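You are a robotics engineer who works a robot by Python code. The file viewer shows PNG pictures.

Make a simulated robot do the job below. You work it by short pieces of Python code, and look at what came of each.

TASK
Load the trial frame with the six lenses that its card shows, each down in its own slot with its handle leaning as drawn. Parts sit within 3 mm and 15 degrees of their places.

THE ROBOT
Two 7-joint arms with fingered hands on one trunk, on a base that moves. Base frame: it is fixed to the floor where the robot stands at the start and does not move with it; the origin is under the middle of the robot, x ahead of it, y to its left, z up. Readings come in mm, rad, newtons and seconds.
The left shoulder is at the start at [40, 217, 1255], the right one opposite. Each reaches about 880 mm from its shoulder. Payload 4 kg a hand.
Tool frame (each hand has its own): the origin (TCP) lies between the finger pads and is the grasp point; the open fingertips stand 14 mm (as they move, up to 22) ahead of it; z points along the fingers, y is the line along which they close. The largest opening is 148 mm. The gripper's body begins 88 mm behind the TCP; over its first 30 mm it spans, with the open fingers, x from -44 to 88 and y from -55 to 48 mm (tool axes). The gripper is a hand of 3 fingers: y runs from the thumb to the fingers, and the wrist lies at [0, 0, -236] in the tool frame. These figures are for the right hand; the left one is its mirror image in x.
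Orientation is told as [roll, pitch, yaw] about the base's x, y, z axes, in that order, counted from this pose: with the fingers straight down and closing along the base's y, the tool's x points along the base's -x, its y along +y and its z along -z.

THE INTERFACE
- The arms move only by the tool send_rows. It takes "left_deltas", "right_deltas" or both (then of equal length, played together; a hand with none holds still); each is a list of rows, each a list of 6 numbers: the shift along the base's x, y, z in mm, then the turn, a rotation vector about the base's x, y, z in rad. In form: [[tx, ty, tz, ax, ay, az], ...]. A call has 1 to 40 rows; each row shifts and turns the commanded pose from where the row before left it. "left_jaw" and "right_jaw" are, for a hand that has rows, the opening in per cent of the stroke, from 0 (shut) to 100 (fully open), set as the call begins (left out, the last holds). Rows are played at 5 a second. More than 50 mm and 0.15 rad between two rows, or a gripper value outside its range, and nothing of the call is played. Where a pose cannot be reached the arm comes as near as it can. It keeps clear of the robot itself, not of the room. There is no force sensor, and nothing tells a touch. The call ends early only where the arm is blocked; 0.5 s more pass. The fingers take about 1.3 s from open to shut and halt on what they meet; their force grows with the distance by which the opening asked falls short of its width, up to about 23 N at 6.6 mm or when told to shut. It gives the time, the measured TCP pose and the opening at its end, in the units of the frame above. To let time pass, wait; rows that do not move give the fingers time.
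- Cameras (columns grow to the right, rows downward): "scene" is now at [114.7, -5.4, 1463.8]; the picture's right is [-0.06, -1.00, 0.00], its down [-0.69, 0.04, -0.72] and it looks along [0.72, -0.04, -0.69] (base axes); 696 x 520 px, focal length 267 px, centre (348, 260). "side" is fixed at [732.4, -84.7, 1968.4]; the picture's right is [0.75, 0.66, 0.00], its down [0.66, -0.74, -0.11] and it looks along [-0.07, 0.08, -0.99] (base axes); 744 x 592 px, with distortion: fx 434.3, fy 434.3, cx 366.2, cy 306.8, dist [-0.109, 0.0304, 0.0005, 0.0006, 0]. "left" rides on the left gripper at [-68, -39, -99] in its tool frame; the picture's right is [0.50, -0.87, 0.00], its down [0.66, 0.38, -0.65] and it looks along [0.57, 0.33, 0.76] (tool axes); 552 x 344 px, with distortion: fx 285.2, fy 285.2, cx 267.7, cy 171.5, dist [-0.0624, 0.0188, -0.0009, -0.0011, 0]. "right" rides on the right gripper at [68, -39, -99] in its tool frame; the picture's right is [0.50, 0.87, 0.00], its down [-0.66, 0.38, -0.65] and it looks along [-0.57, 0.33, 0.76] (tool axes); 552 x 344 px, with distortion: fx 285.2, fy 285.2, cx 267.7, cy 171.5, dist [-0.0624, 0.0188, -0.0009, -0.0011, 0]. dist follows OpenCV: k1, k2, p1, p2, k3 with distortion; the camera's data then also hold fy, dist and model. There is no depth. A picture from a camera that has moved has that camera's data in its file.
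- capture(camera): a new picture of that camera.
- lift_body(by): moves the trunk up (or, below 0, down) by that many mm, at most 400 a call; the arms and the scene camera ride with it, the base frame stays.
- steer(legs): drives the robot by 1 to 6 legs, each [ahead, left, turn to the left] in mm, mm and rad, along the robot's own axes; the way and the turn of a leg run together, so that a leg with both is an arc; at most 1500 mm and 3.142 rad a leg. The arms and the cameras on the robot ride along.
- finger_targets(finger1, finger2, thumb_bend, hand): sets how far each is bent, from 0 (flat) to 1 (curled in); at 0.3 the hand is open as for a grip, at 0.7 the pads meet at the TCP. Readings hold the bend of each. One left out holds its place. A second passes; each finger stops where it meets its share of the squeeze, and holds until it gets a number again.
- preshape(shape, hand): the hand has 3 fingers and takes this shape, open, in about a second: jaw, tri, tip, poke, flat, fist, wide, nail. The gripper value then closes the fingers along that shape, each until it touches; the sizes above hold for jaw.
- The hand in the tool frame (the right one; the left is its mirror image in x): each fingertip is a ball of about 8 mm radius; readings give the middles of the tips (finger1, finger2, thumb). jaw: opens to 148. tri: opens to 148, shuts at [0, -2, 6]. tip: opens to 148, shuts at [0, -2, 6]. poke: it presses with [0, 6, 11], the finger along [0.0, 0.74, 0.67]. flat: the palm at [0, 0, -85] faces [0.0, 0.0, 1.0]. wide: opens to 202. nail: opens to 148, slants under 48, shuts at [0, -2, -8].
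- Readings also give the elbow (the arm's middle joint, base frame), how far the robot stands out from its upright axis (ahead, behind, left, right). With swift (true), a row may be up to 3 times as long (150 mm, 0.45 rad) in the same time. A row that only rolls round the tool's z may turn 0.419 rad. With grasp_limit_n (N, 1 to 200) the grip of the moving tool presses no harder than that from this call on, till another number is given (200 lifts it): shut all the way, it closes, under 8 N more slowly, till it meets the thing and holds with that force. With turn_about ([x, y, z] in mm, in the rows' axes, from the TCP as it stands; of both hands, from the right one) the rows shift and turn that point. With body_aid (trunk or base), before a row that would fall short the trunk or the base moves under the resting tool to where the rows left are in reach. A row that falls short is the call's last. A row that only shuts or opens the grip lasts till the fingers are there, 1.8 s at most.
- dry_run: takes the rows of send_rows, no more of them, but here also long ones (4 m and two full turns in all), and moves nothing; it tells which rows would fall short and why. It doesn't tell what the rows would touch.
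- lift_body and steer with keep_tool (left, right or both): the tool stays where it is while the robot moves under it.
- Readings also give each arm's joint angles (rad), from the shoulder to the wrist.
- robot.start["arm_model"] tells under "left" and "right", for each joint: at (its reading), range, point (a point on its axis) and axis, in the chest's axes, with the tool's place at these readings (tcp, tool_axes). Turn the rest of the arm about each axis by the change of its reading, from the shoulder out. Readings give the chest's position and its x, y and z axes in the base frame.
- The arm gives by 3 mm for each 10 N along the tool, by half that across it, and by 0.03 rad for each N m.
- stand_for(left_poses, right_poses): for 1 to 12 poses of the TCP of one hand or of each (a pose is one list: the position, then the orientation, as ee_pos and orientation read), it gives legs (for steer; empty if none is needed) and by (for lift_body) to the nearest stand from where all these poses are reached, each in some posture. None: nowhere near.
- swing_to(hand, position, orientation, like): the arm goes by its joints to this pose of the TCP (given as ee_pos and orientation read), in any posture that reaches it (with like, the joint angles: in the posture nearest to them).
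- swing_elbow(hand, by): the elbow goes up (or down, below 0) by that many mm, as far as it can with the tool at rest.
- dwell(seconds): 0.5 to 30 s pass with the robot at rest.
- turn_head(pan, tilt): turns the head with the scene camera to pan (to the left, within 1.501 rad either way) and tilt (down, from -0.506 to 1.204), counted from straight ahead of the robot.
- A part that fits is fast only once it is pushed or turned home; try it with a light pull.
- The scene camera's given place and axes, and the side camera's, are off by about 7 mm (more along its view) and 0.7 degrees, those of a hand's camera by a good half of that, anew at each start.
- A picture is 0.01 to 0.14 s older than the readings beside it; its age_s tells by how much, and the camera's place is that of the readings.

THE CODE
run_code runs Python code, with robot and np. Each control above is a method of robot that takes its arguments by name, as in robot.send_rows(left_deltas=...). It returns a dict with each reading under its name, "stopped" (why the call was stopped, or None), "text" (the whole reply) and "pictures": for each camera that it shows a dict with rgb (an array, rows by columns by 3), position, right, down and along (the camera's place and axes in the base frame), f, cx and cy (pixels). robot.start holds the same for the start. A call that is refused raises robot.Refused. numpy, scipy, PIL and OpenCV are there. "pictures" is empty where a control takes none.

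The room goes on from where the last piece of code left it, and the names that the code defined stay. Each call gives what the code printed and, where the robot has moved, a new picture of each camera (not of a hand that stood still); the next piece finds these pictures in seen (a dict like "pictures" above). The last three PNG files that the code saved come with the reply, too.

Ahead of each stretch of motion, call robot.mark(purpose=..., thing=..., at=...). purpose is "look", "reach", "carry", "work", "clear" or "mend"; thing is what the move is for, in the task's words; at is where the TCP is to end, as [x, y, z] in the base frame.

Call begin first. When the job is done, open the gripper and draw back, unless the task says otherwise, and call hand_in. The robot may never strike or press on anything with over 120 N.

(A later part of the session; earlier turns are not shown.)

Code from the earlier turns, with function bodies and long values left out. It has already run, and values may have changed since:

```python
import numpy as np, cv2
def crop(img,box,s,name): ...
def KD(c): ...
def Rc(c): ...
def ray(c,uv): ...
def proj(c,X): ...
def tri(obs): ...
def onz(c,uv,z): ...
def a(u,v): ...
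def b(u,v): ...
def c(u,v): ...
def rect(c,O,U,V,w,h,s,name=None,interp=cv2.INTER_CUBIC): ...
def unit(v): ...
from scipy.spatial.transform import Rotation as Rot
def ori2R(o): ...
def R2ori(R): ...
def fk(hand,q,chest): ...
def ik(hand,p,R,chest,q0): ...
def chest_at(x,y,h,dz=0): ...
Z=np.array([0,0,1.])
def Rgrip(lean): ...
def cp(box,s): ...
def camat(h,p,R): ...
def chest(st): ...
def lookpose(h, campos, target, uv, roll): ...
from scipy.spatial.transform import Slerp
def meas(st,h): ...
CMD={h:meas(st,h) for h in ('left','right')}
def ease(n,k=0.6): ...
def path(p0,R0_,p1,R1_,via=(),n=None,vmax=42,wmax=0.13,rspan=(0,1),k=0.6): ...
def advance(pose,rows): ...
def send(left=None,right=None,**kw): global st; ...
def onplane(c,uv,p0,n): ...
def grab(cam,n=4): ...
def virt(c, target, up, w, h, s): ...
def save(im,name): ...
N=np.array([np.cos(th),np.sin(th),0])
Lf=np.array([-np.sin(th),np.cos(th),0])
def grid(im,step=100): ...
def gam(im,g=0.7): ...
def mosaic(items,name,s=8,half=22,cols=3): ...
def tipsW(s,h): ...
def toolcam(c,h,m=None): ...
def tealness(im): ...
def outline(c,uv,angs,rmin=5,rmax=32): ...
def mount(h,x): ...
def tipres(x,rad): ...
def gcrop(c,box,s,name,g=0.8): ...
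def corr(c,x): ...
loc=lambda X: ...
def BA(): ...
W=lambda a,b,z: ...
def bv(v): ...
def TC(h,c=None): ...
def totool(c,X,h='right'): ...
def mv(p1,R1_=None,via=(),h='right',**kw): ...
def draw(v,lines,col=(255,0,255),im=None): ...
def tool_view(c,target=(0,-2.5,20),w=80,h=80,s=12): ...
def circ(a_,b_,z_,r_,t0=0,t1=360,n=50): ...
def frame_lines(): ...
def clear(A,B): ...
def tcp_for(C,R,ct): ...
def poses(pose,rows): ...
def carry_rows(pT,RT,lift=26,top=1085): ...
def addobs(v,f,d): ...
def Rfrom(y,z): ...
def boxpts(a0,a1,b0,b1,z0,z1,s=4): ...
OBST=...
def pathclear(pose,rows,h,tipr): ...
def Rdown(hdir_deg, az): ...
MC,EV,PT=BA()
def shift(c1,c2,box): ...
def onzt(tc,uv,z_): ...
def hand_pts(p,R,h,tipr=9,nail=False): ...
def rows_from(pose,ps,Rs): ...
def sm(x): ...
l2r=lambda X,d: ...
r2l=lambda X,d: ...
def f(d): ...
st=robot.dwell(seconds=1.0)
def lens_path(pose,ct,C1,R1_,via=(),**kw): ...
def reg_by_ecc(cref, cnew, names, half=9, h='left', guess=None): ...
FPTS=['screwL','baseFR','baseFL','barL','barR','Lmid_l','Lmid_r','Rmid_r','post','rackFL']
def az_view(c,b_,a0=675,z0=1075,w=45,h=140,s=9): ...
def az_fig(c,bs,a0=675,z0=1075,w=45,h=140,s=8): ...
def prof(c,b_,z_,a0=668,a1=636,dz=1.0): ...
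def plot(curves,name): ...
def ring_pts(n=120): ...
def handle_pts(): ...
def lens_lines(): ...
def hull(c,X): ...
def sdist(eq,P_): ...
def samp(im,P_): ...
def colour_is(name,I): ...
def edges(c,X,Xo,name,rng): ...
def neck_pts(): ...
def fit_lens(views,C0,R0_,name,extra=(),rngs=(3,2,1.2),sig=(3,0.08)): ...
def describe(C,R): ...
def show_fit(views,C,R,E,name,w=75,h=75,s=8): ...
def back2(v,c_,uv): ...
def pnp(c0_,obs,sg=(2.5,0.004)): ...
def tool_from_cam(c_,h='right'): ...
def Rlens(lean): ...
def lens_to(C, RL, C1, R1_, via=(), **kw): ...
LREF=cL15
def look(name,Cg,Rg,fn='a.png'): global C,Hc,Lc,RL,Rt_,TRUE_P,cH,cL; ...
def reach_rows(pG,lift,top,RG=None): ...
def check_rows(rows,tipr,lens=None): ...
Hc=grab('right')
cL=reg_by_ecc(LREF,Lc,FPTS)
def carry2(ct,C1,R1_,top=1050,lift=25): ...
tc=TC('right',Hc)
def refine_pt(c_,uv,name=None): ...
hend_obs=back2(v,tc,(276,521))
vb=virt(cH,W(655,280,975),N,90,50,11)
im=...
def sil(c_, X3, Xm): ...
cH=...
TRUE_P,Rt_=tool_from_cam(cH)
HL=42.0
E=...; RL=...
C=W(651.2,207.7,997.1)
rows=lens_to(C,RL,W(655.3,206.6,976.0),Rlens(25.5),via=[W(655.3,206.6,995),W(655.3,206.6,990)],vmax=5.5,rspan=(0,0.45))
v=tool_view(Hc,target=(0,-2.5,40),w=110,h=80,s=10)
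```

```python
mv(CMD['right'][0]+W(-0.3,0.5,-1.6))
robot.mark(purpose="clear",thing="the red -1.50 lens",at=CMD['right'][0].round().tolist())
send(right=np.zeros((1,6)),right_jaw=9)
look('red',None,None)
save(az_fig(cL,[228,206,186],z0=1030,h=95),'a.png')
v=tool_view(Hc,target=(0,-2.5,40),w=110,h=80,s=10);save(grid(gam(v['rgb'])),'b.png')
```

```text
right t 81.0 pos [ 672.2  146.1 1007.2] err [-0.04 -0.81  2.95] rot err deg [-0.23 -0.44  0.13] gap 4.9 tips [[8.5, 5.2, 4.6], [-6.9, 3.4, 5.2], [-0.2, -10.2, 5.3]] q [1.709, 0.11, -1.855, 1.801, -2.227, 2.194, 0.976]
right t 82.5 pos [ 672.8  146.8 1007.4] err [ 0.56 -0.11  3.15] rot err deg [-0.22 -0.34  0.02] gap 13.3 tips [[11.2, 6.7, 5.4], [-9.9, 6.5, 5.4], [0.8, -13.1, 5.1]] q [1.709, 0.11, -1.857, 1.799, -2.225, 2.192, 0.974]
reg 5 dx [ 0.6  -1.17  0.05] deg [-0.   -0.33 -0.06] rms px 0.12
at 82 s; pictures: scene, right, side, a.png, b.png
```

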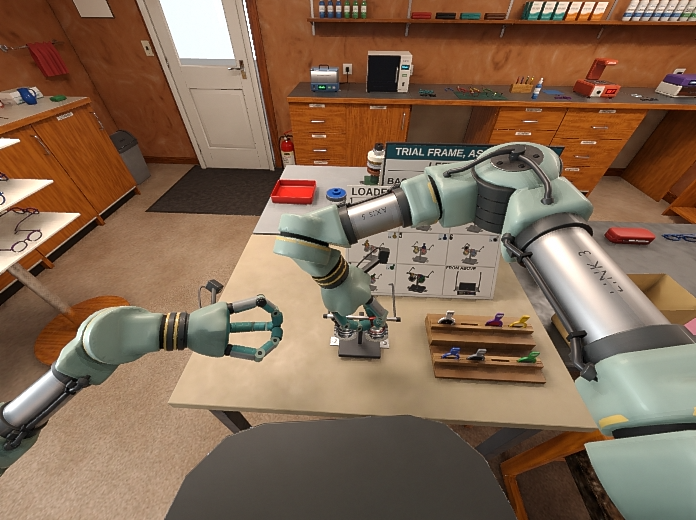

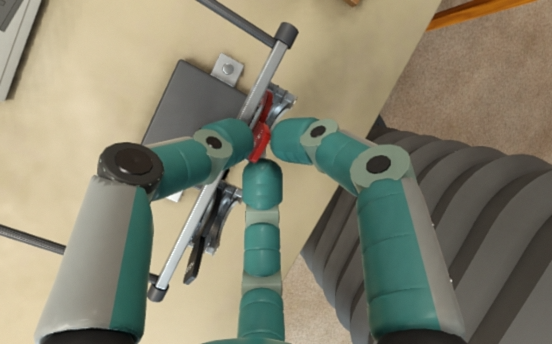

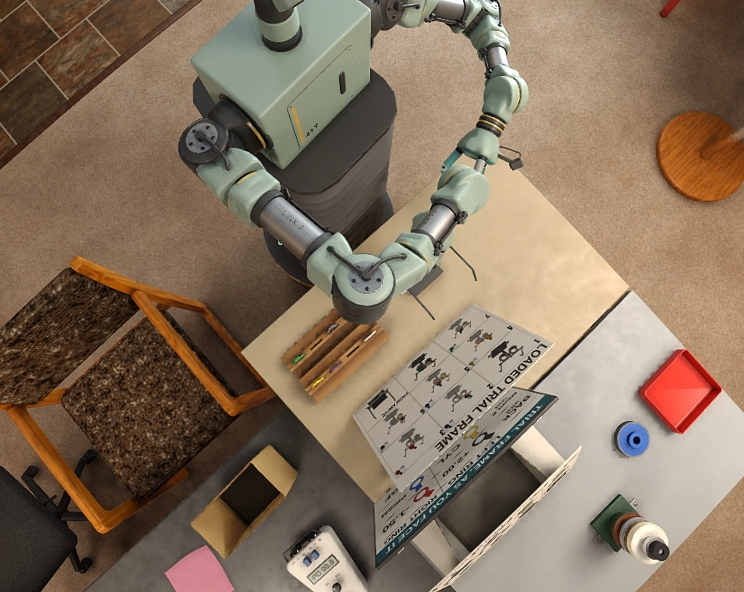

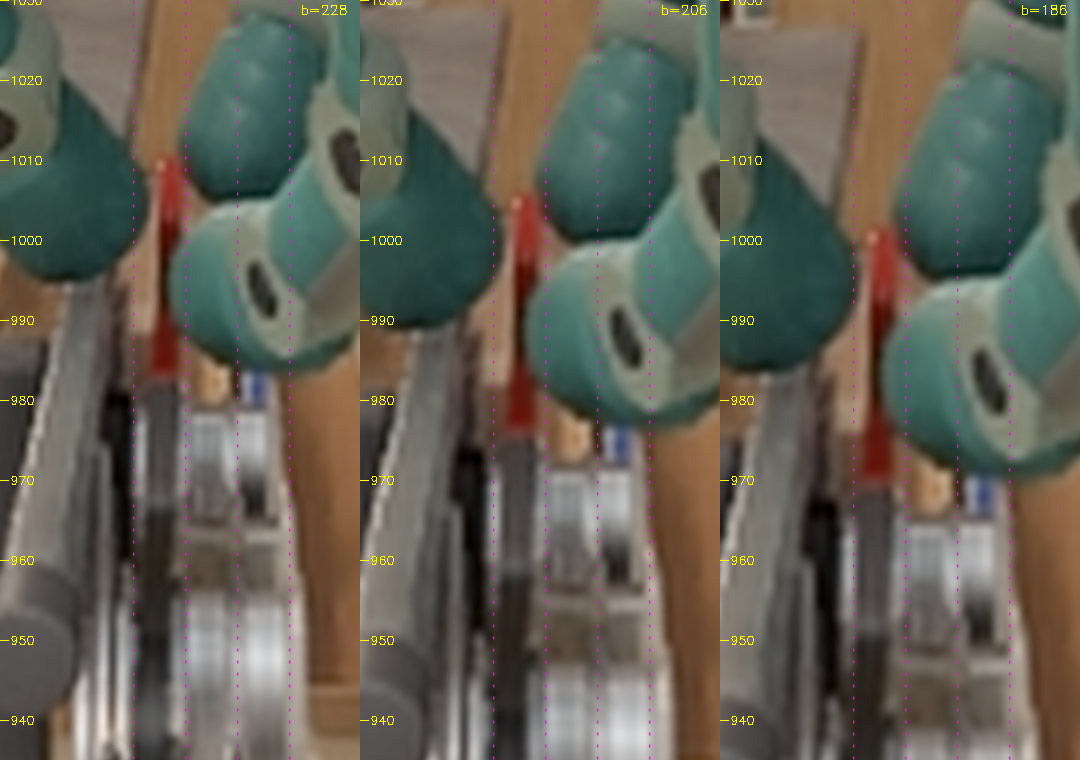

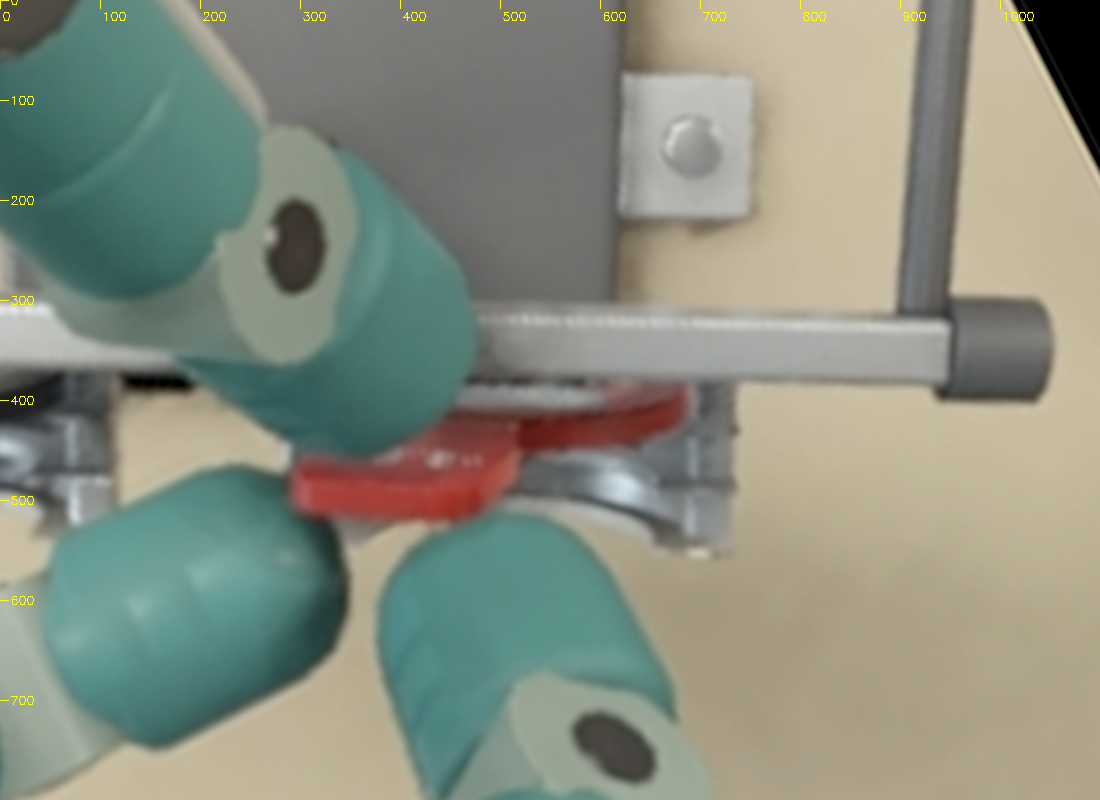

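```python
tc=TC('right',Hc)
cH=pnp(corr(Hc,MC['right']),[(PT[k],back2(v,tc,uv)) for k,uv in dict(screwR=(692,146),barR=(997,350)).items()]+[(W(642.05,250.6,965.3),back2(v,tc,(85,500))),(W(642.3,185,965.3),back2(v,tc,(712,515)))])
TRUE_P,Rt_=tool_from_cam(cH);print('true TCP',loc(TRUE_P),'- cmd',loc(TRUE_P-CMD['right'][0]))
hend_obs=back2(v,tc,(375,497))
C,RL,E=fit_lens([cL,cH],W(655,206.6,965.2),Rlens(16),'red',extra=[lambda T:(proj(cH,T([0,0,-HL]))-hend_obs)/0.3,sil(cL,W(653.8,228,1010.3),handle_pts())],sig=(1.5,0.15))
describe(C,RL)
show_fit([cL,cH],C,RL,E,'a.png')
for t in st['right_fingertips']: print(loc(TRUE_P+Rt_@np.array(t)))
```

```text
pnp dx [-0.02 -0.75 -0.96] [-0.27 -0.2   0.17] [ 0.1 -0.4 -0.3 -0.2  0.7  0.  -0.1  0.8]
true TCP [ 651.49  220.82 1008.04] - cmd [ 0.54 -2.25  3.8 ]
edges [0, 8, 20, 23] rms 0.35
lens centre [654.65 206.98 964.61] lean(left+) 13.8 normal.b deg 1.64 normal.z deg 1.32
[ 645.16  208.2  1008.23]
[645.14 226.89 998.43]
[ 664.82  218.15 1004.37]
at 82 s; pictures: a.png
```

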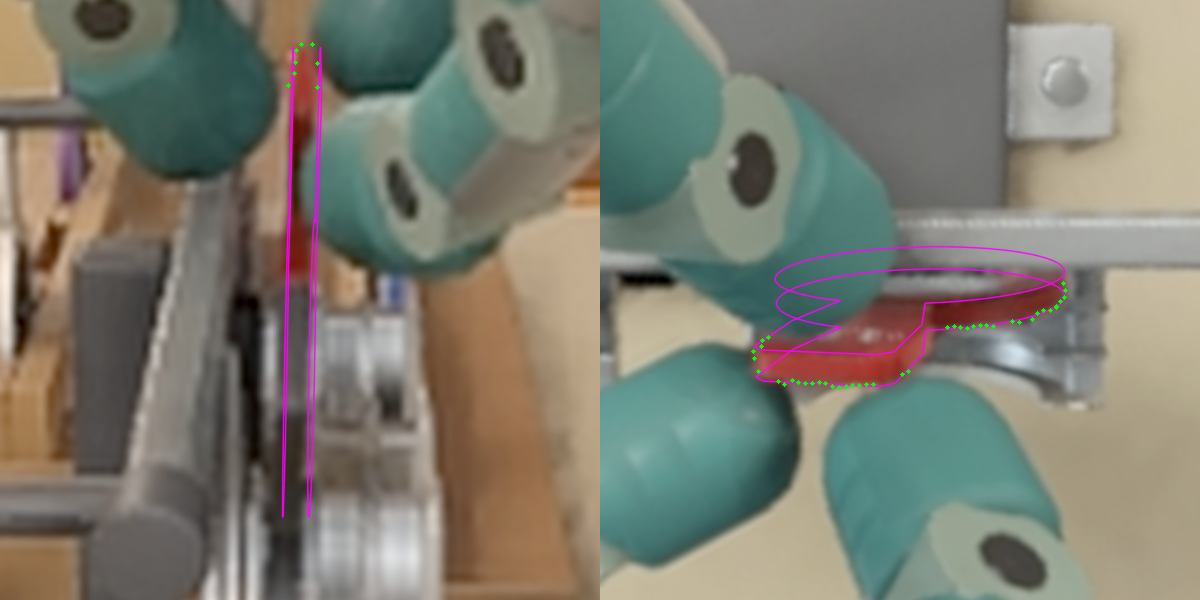

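```python
p0,R0_=CMD['right'];tt=np.array([0.3,-18.2,5.8])
T0=p0+R0_@tt                      # thumb, in commanded coordinates, at the wider opening
T0true=W(664.8+5.1,218.3,1002.3);off=T0true-T0
R12=Rot.from_rotvec(N*np.radians(15.5)).as_matrix()@R0_
way=[(668.6,213,1003.3),(668.2,204,1003.5),(667,197,1003.3),(661.5,194.5,1003),(655.5,195.5,1002.5),(654.3,199.5,1002.3),(654.3,203.5,1002.3),(654.3,207,1002.3),(654.3,210,1002.3),(654.3,212,1002.3)]
sl=Slerp([0,1],Rot.from_matrix([R0_,R12]));Rs=[sl(min(1,(i+1)/4)).as_matrix() for i in range(len(way))]
rows=rows_from(CMD['right'],[W(*w)-off-R@tt for w,R in zip(way,Rs)],Rs)
print([round(clear(hand_pts(p+off,R,'right',18.5),OBST),1) for p,R in poses(CMD['right'],rows)])
robot.mark(purpose="mend",thing="the red lens's handle: lean it as drawn",at=advance(CMD['right'],rows)[0].round().tolist())
send(right=rows,right_jaw=14)
look('red',None,None)
save(az_fig(cL,[228,206,186],z0=1030,h=95),'a.png')
v=tool_view(Hc,target=(0,-15,30),w=120,h=80,s=9);save(grid(gam(v['rgb'])),'b.png')
```

```text
[np.float64(3.0), np.float64(3.2), np.float64(3.0), np.float64(3.0), np.float64(3.0), np.float64(3.3), np.float64(3.3), np.float64(3.4), np.float64(3.4), np.float64(3.3)]
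right t 85.1 pos [ 661.6  137.4 1005.8] err [ 5.72 -3.78  1.05] rot err deg [-0.36 -0.8  -0.06] gap 21.7 tips [[15.3, 9.4, 5.4], [-14.9, 9.0, 4.9], [-1.2, -23.8, 7.4]] q [1.634, 0.321, -1.695, 2.032, -2.264, 2.058, 1.114]
reg 6 dx [-1.   -0.41 -0.21] deg [-0.03 -0.27  0.05] rms px 0.1
at 85 s; pictures: scene, right, side, a.png, b.png
```

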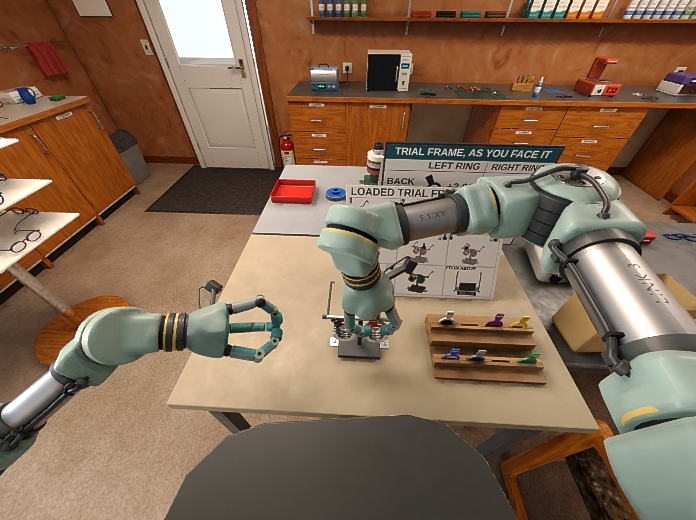

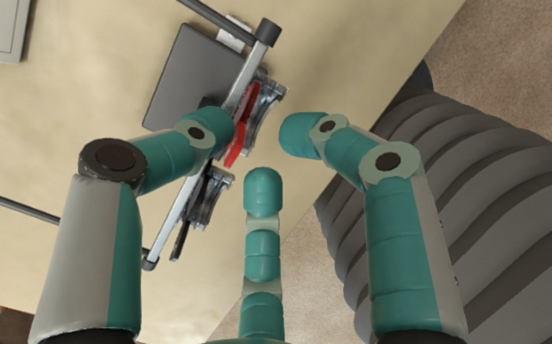

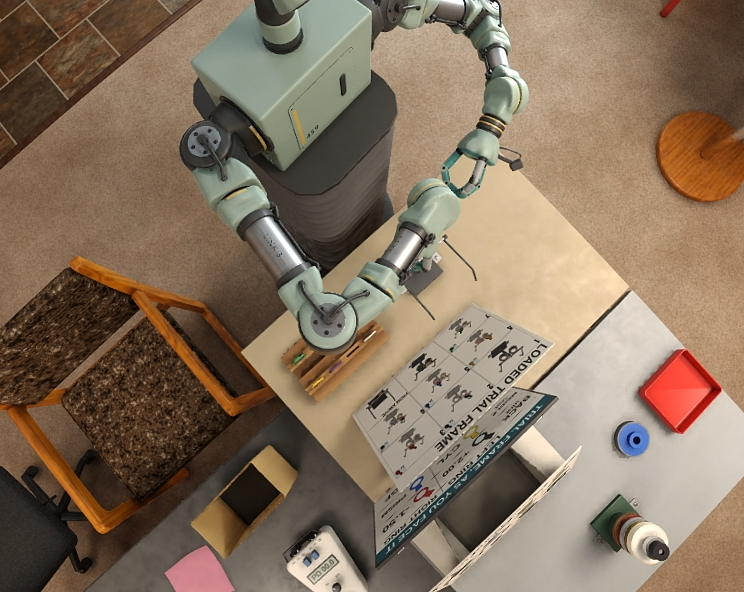

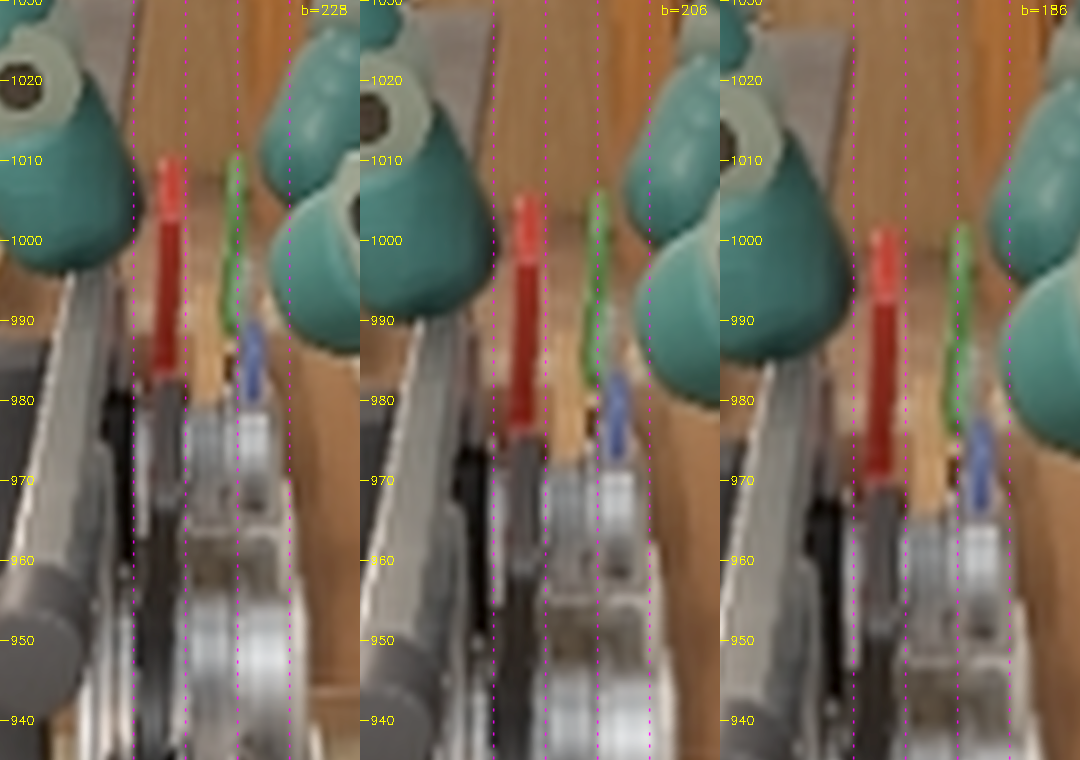

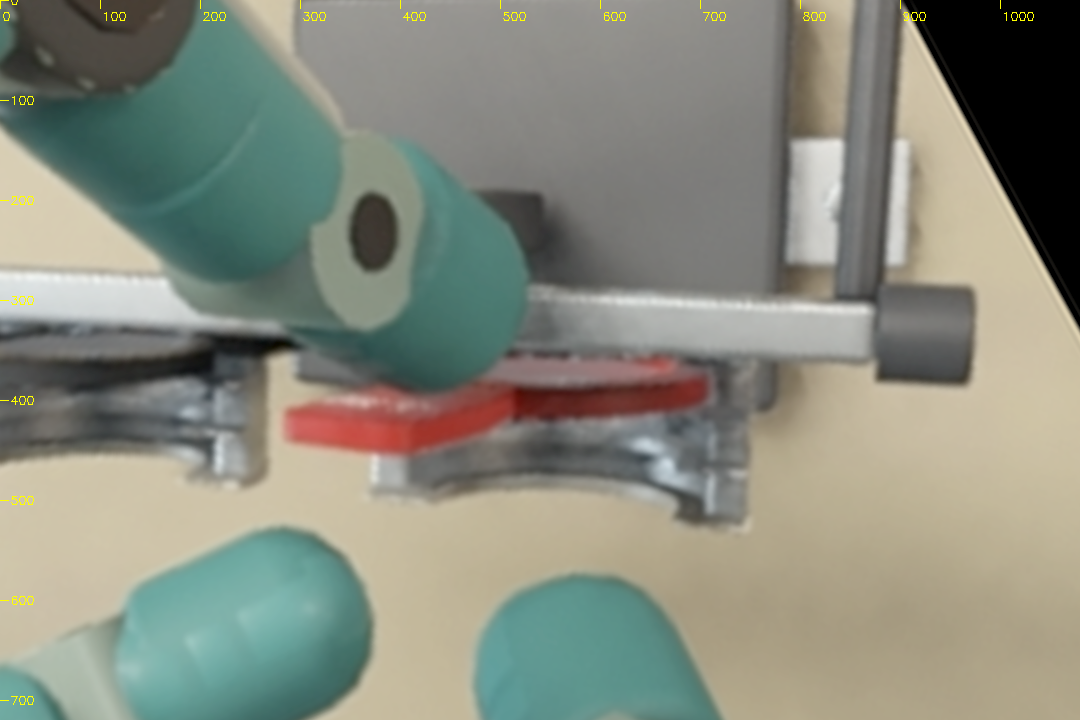

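```python
print(st['stopped'])
p0,R0_=CMD['right']
way=[(8,-3,0.8),(11.5,-5,3),(12,-8,6.5),(11,-14,6.8),(7,-17.5,6.8),(2,-17.5,6.5),(0,-16,6.0)]
rows=rows_from(CMD['right'],[p0+W(*w) for w in way],[R0_]*len(way))
robot.mark(purpose="mend",thing="the red lens's handle: lean it as drawn",at=advance(CMD['right'],rows)[0].round().tolist())
send(right=rows)
look('red',None,None)
save(az_fig(cL,[228,206,196],z0=1030,h=95),'a.png')
v=tool_view(Hc,target=(0,-15,30),w=120,h=80,s=9);save(grid(gam(v['rgb'])),'b.png')
```

```text
None
right t 87.0 pos [ 653.6  123.9 1012.3] err [-0.44 -1.38  1.55] rot err deg [-0.35 -0.19  0.21] gap 20.2 tips [[15.3, 9.4, 5.4], [-14.9, 9.0, 4.9], [0.2, -18.5, 6.5]] q [1.644, 0.363, -1.693, 2.068, -2.244, 2.058, 1.1]
reg 6 dx [-1.44 -1.37  0.44] deg [-0.04 -0.16  0.04] rms px 0.13
at 87 s; pictures: scene, right, side, a.png, b.png
```

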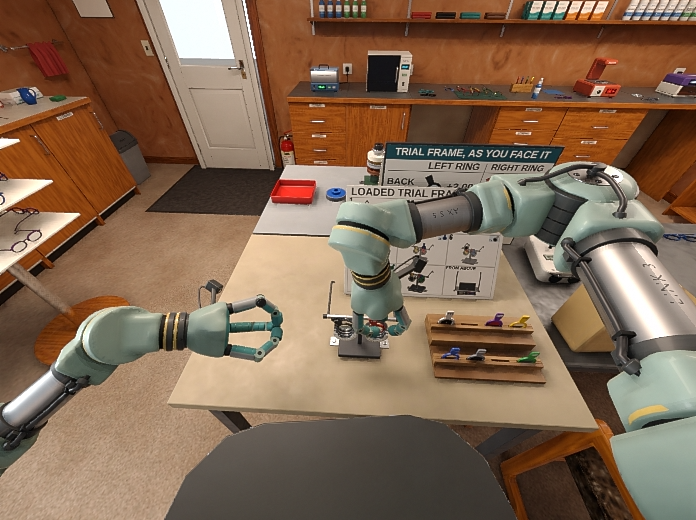

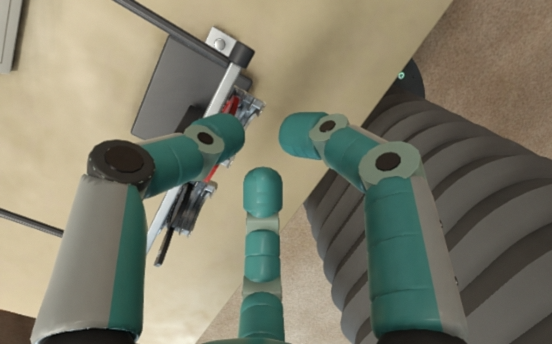

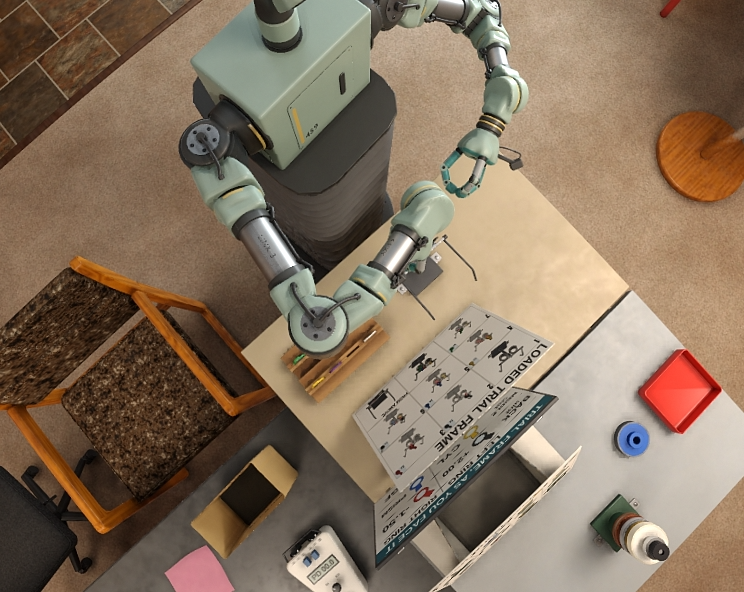

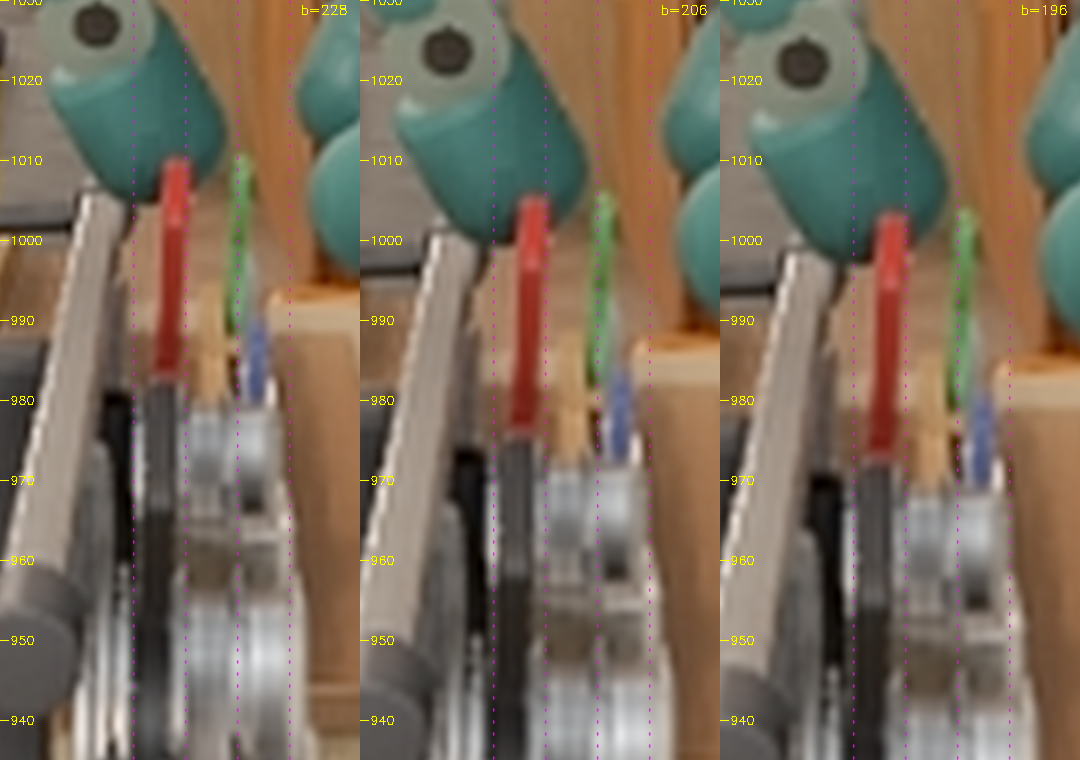

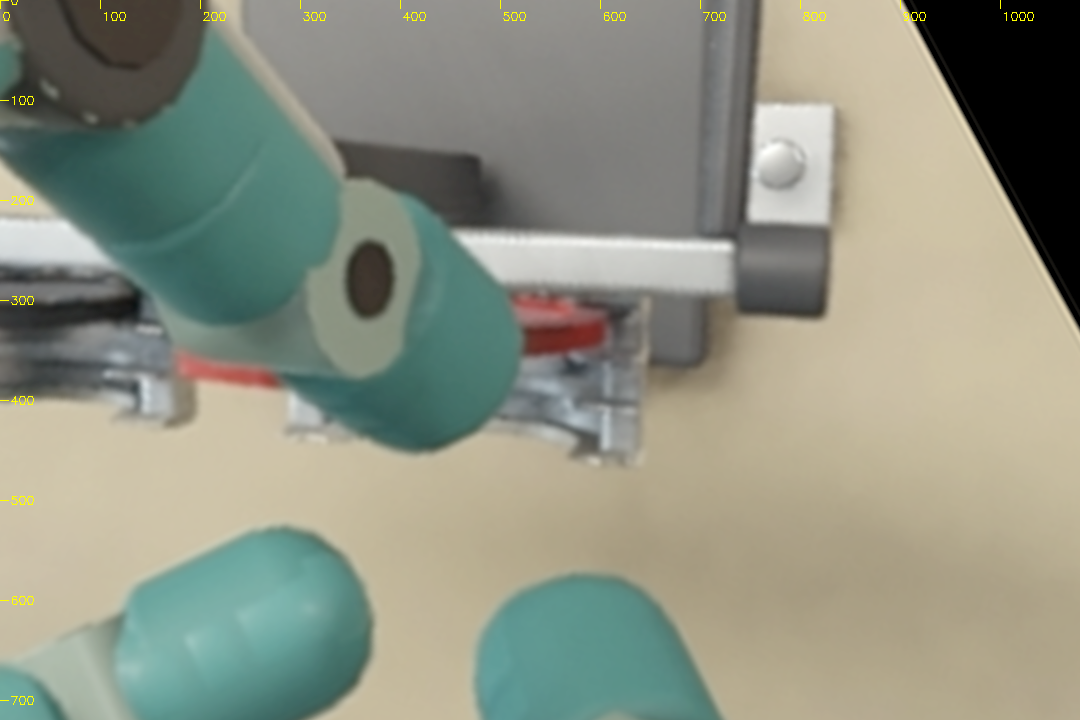

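```python
tc=TC('right',Hc)
cH=pnp(corr(Hc,MC['right']),[(PT[k],back2(v,tc,uv)) for k,uv in dict(screwR=(779,164),barR=(783,271)).items()]+[(W(642.05,250.6,965.3),back2(v,tc,(160,398))),(W(642.3,185,965.3),back2(v,tc,(621,430))),(W(642.3,228,965.3),back2(v,tc,(310,412)))])
TRUE_P,Rt_=tool_from_cam(cH);print('true TCP',loc(TRUE_P),'- cmd',loc(TRUE_P-CMD['right'][0]))
T=loc(TRUE_P+Rt_@np.array([0.2,-18.3,6.0]));print('thumb',T)
zc=1003.4;bt=206.8+((zc-964.8)*np.sin(np.radians(31.5))-15.7)/np.cos(np.radians(31.5));db=bt-T[1];print(bt,db)
if 12<db<22:
    p0,R0_=CMD['right']
    way=[(-1.2,2,-1.6),(-1.8,db*0.33,-2.4),(-1.8,db*0.55,-2.4),(-1.8,db*0.75,-2.4),(-1.8,db*0.9,-2.4),(-1.8,db,-2.4)]
    rows=rows_from(CMD['right'],[p0+W(*w) for w in way],[R0_]*len(way))
    robot.mark(purpose="mend",thing="the red lens's handle: lean it as drawn",at=advance(CMD['right'],rows)[0].round().tolist())
    send(right=rows)
    look('red',None,None)
    save(az_fig(cL,[228,206,196],z0=1030,h=95),'a.png')
    v=tool_view(Hc,target=(0,-15,30),w=120,h=80,s=9);save(grid(gam(v['rgb'])),'b.png')
```

```text
pnp dx [ 0.05 -0.04 -5.09] [ 0.08 -0.12 -0.22] [ 0.3 -0.  -0.  -0.3  0.2  0.   0.   0.5 -0.9 -0. ]
true TCP [ 637.34  195.45 1016.11] - cmd [ 2.   -4.05  5.36]
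thumb [ 655.87  194.3  1010.97]
212.04071558536145 17.74369002153142
right t 88.5 pos [ 656.1  142.  1009.3] err [ 1.81 -1.12  0.95] rot err deg [-0.4  -0.07  0.18] gap 20.2 tips [[15.3, 9.4, 5.4], [-14.9, 9.0, 4.9], [0.2, -18.5, 6.5]] q [1.637, 0.311, -1.689, 2.028, -2.244, 2.058, 1.112]
reg 6 dx [-1.38 -1.24  0.62] deg [-0.06 -0.15  0.04] rms px 0.09
at 89 s; pictures: scene, right, side, a.png, b.png
```

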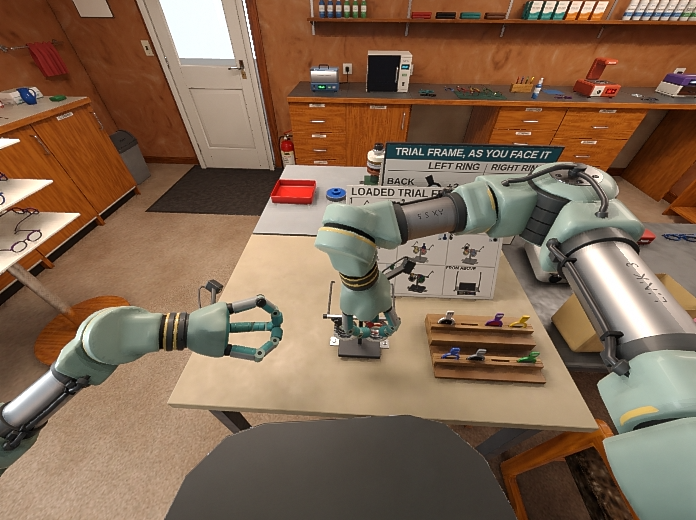

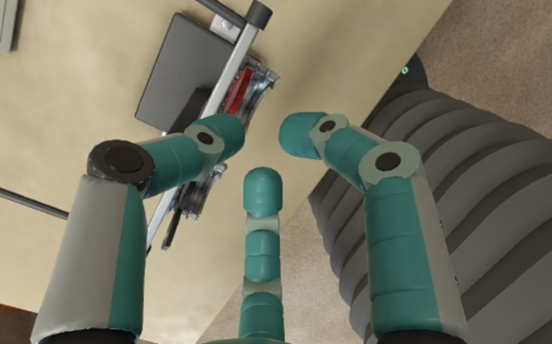

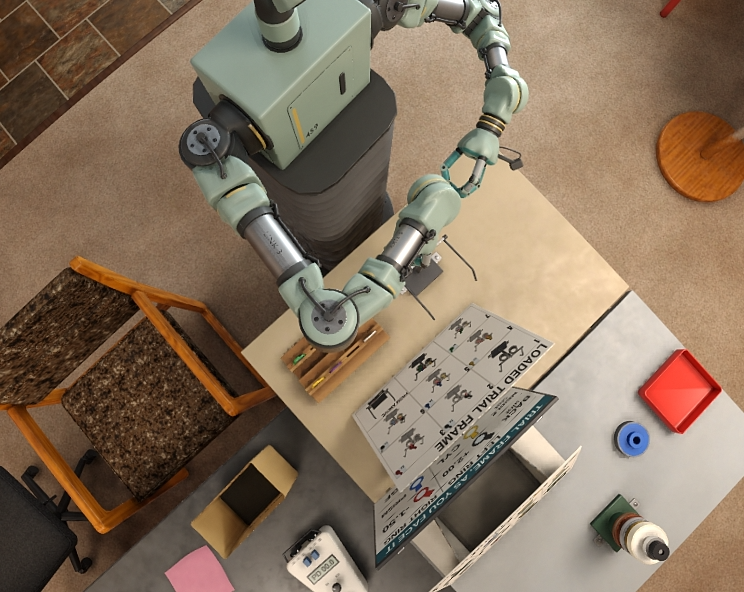

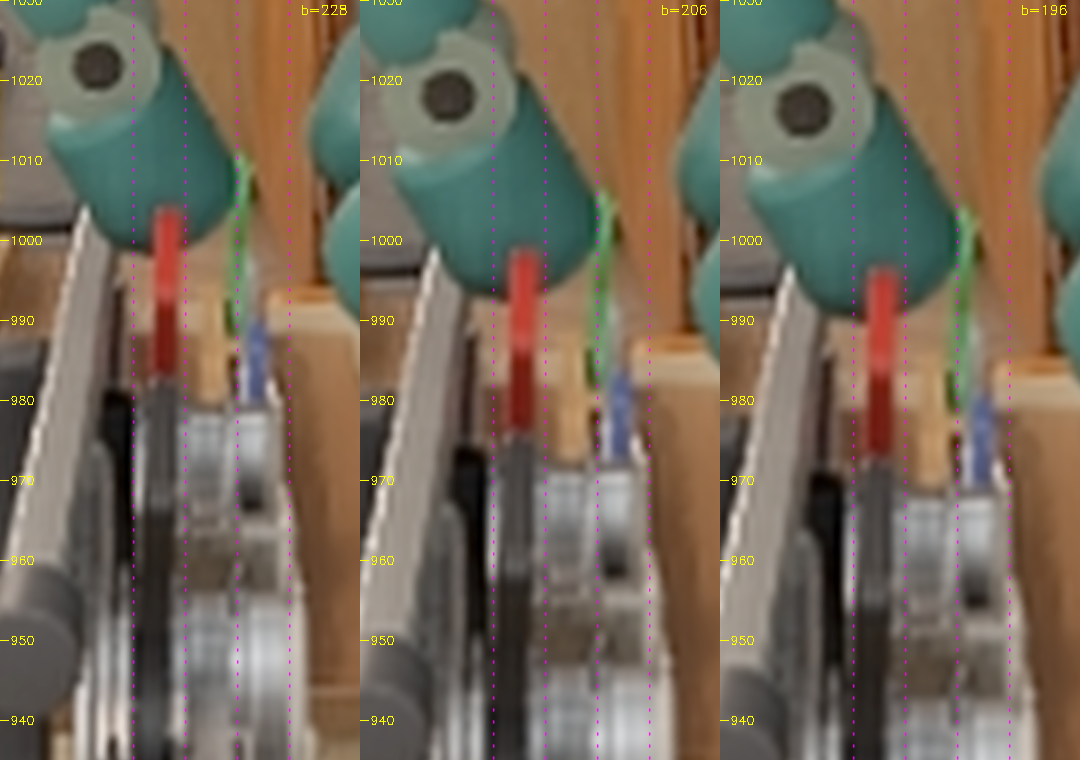

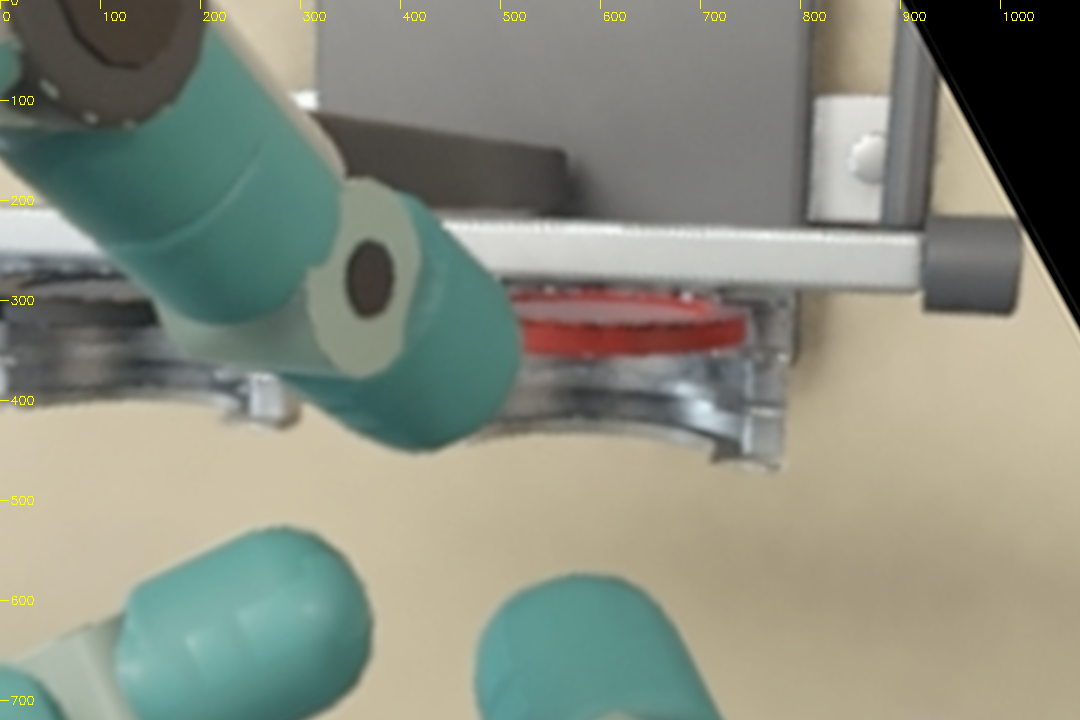

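```python
pG=W(712.2,-131.3,952.0)
rows=reach_rows(pG,W(-1,-9,20),1055)
if check_rows(rows,18.5):
    robot.mark(purpose="reach",thing="the yellow CYL lens",at=pG.round().tolist())
    send(right=rows)
    Hc=grab('right');Lc=grab('left');Sc=grab('scene')
    ct=np.array([0,-2.8,38.7])
    v=tool_view(Hc);save(grid(gam(draw(v,[L+ct for L in lens_lines()]))),'a.png')
    cL=reg_by_ecc(LREF,Lc,FPTS)
    vv=virt(cL,W(712,-131,955),Z,80,90,8);save(np.hstack([grid(gam(vv['rgb'])),az_fig(cL,[293,228],z0=1030,h=90)]),'b.png')
    cS=corr(Sc,MC['scene']);save(grid(gam(rect(cS,W(655,330,1025),-Lf,-Z,180,100,6))),'c.png')
```

```text
17 room [12, 24, 33, 38, 43, 54, 82, 81, 75, 68, 59, 45, 24, 9, 3, 2, 2]
left 113
every row is in reach
right t 93.2 pos [ 693.1 -212.3  954.5] err [ 0.67 -0.14  2.5 ] rot err deg [-0.16  0.08  0.01] gap 20.2 tips [[15.3, 9.4, 5.4], [-14.9, 9.0, 4.9], [0.2, -18.5, 6.5]] q [1.541, 1.23, -1.738, 1.812, -2.133, 1.655, 0.201]
reg 6 dx [-0.89 -1.03 -0.3 ] deg [ 0.02 -0.25  0.17] rms px 0.15
at 93 s; pictures: scene, right, side, a.png, b.png, c.png
```

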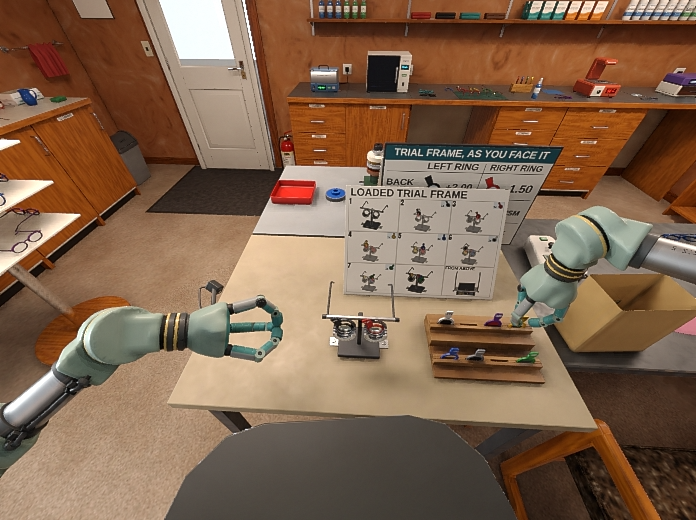

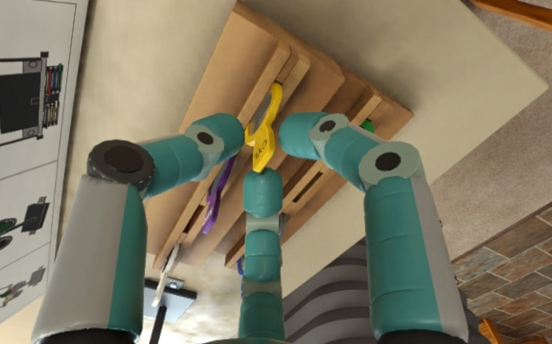

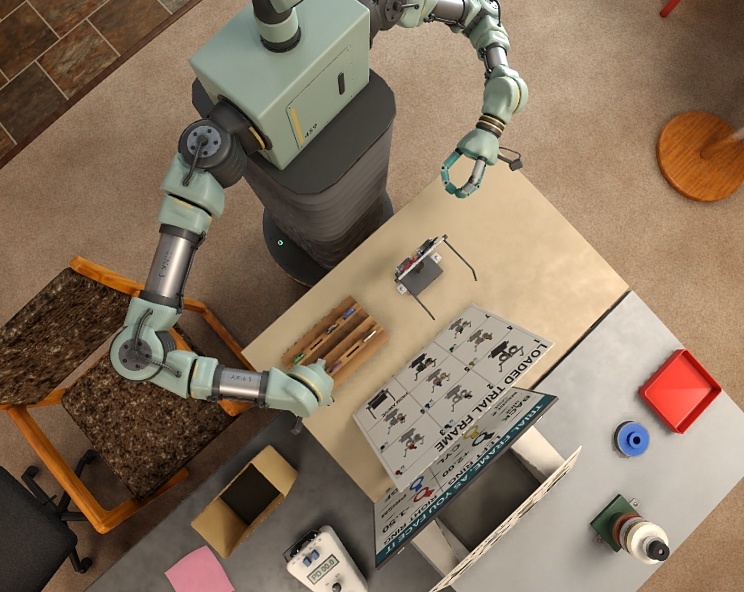

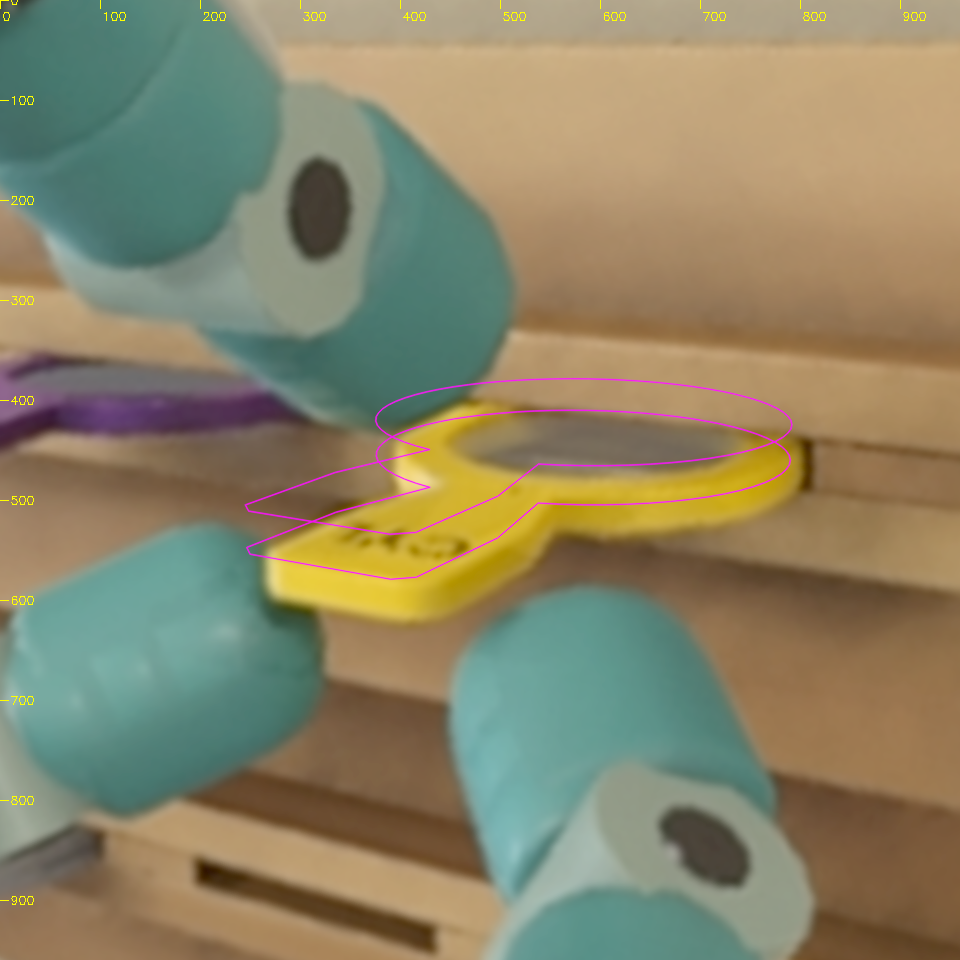

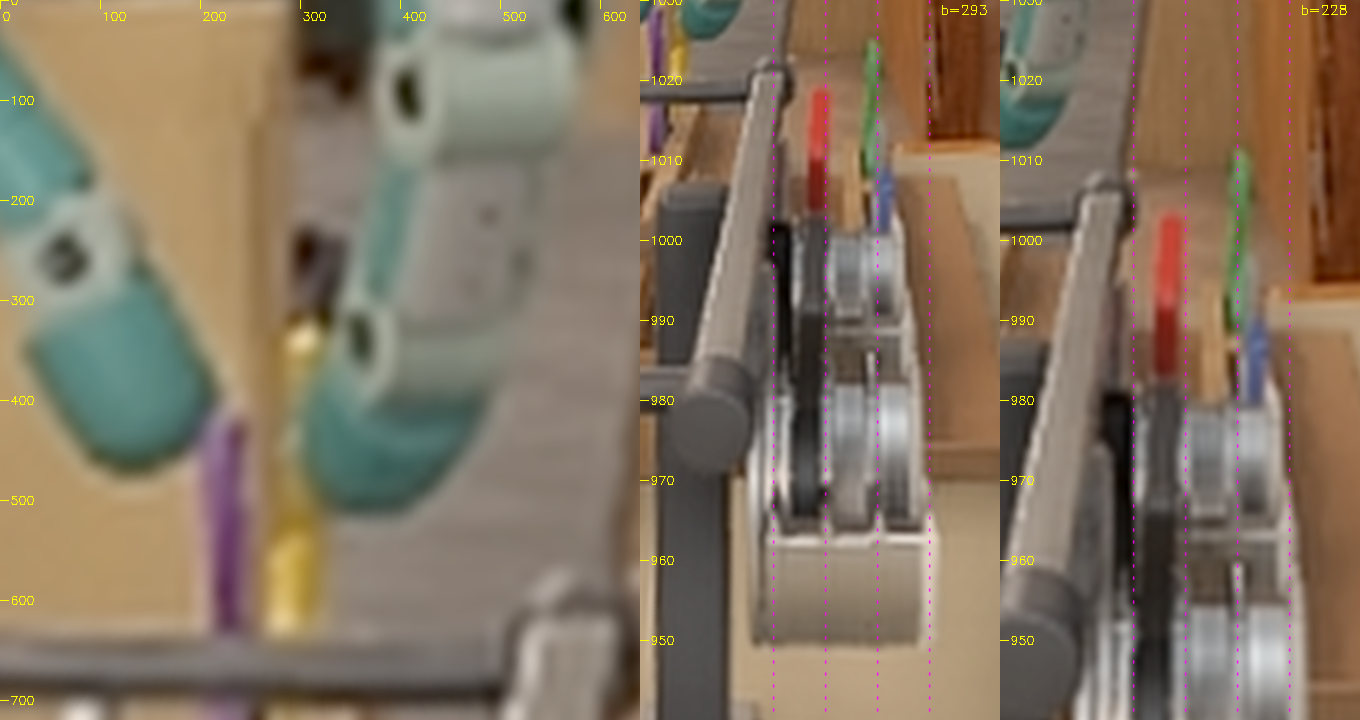

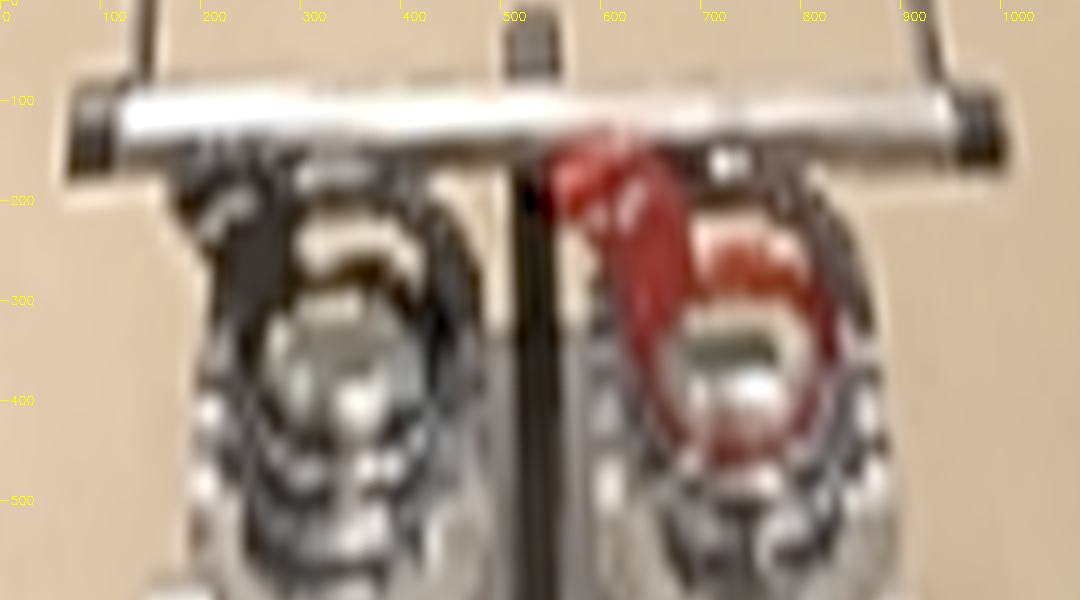

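```python
mv(CMD['right'][0]+W(-3.2,-1.2,1.3))
send(right=np.zeros((1,6)),right_jaw=0,grasp_limit_n=6)
Hc=grab('right');Lc=grab('left');cL=reg_by_ecc(LREF,Lc,FPTS)
v=tool_view(Hc);save(grid(gam(draw(v,[L+ct for L in lens_lines()]))),'a.png')
vv=virt(cL,W(712,-131,955),Z,80,90,8);save(grid(gam(vv['rgb'])),'b.png')
```

```text
right t 93.9 pos [ 690.1 -213.   955.6] err [ 0.99 -0.02  2.3 ] rot err deg [-0.18 -0.04  0.01] gap 20.2 tips [[15.3, 9.4, 5.4], [-14.9, 9.0, 4.9], [0.2, -18.5, 6.5]] q [1.541, 1.239, -1.738, 1.822, -2.135, 1.656, 0.201]
right t 95.1 pos [ 690.3 -213.1  955.4] err [ 1.19 -0.12  2.1 ] rot err deg [-0.18 -0.04  0.01] gap 3.3 tips [[6.7, 4.9, 4.6], [-6.3, 5.8, 5.0], [-0.3, -10.5, 5.6]] q [1.541, 1.239, -1.738, 1.822, -2.135, 1.656, 0.201]
reg 6 dx [-0.91 -1.16 -0.35] deg [ 0.04 -0.24  0.18] rms px 0.13
at 95 s; pictures: scene, right, side, a.png, b.png
```

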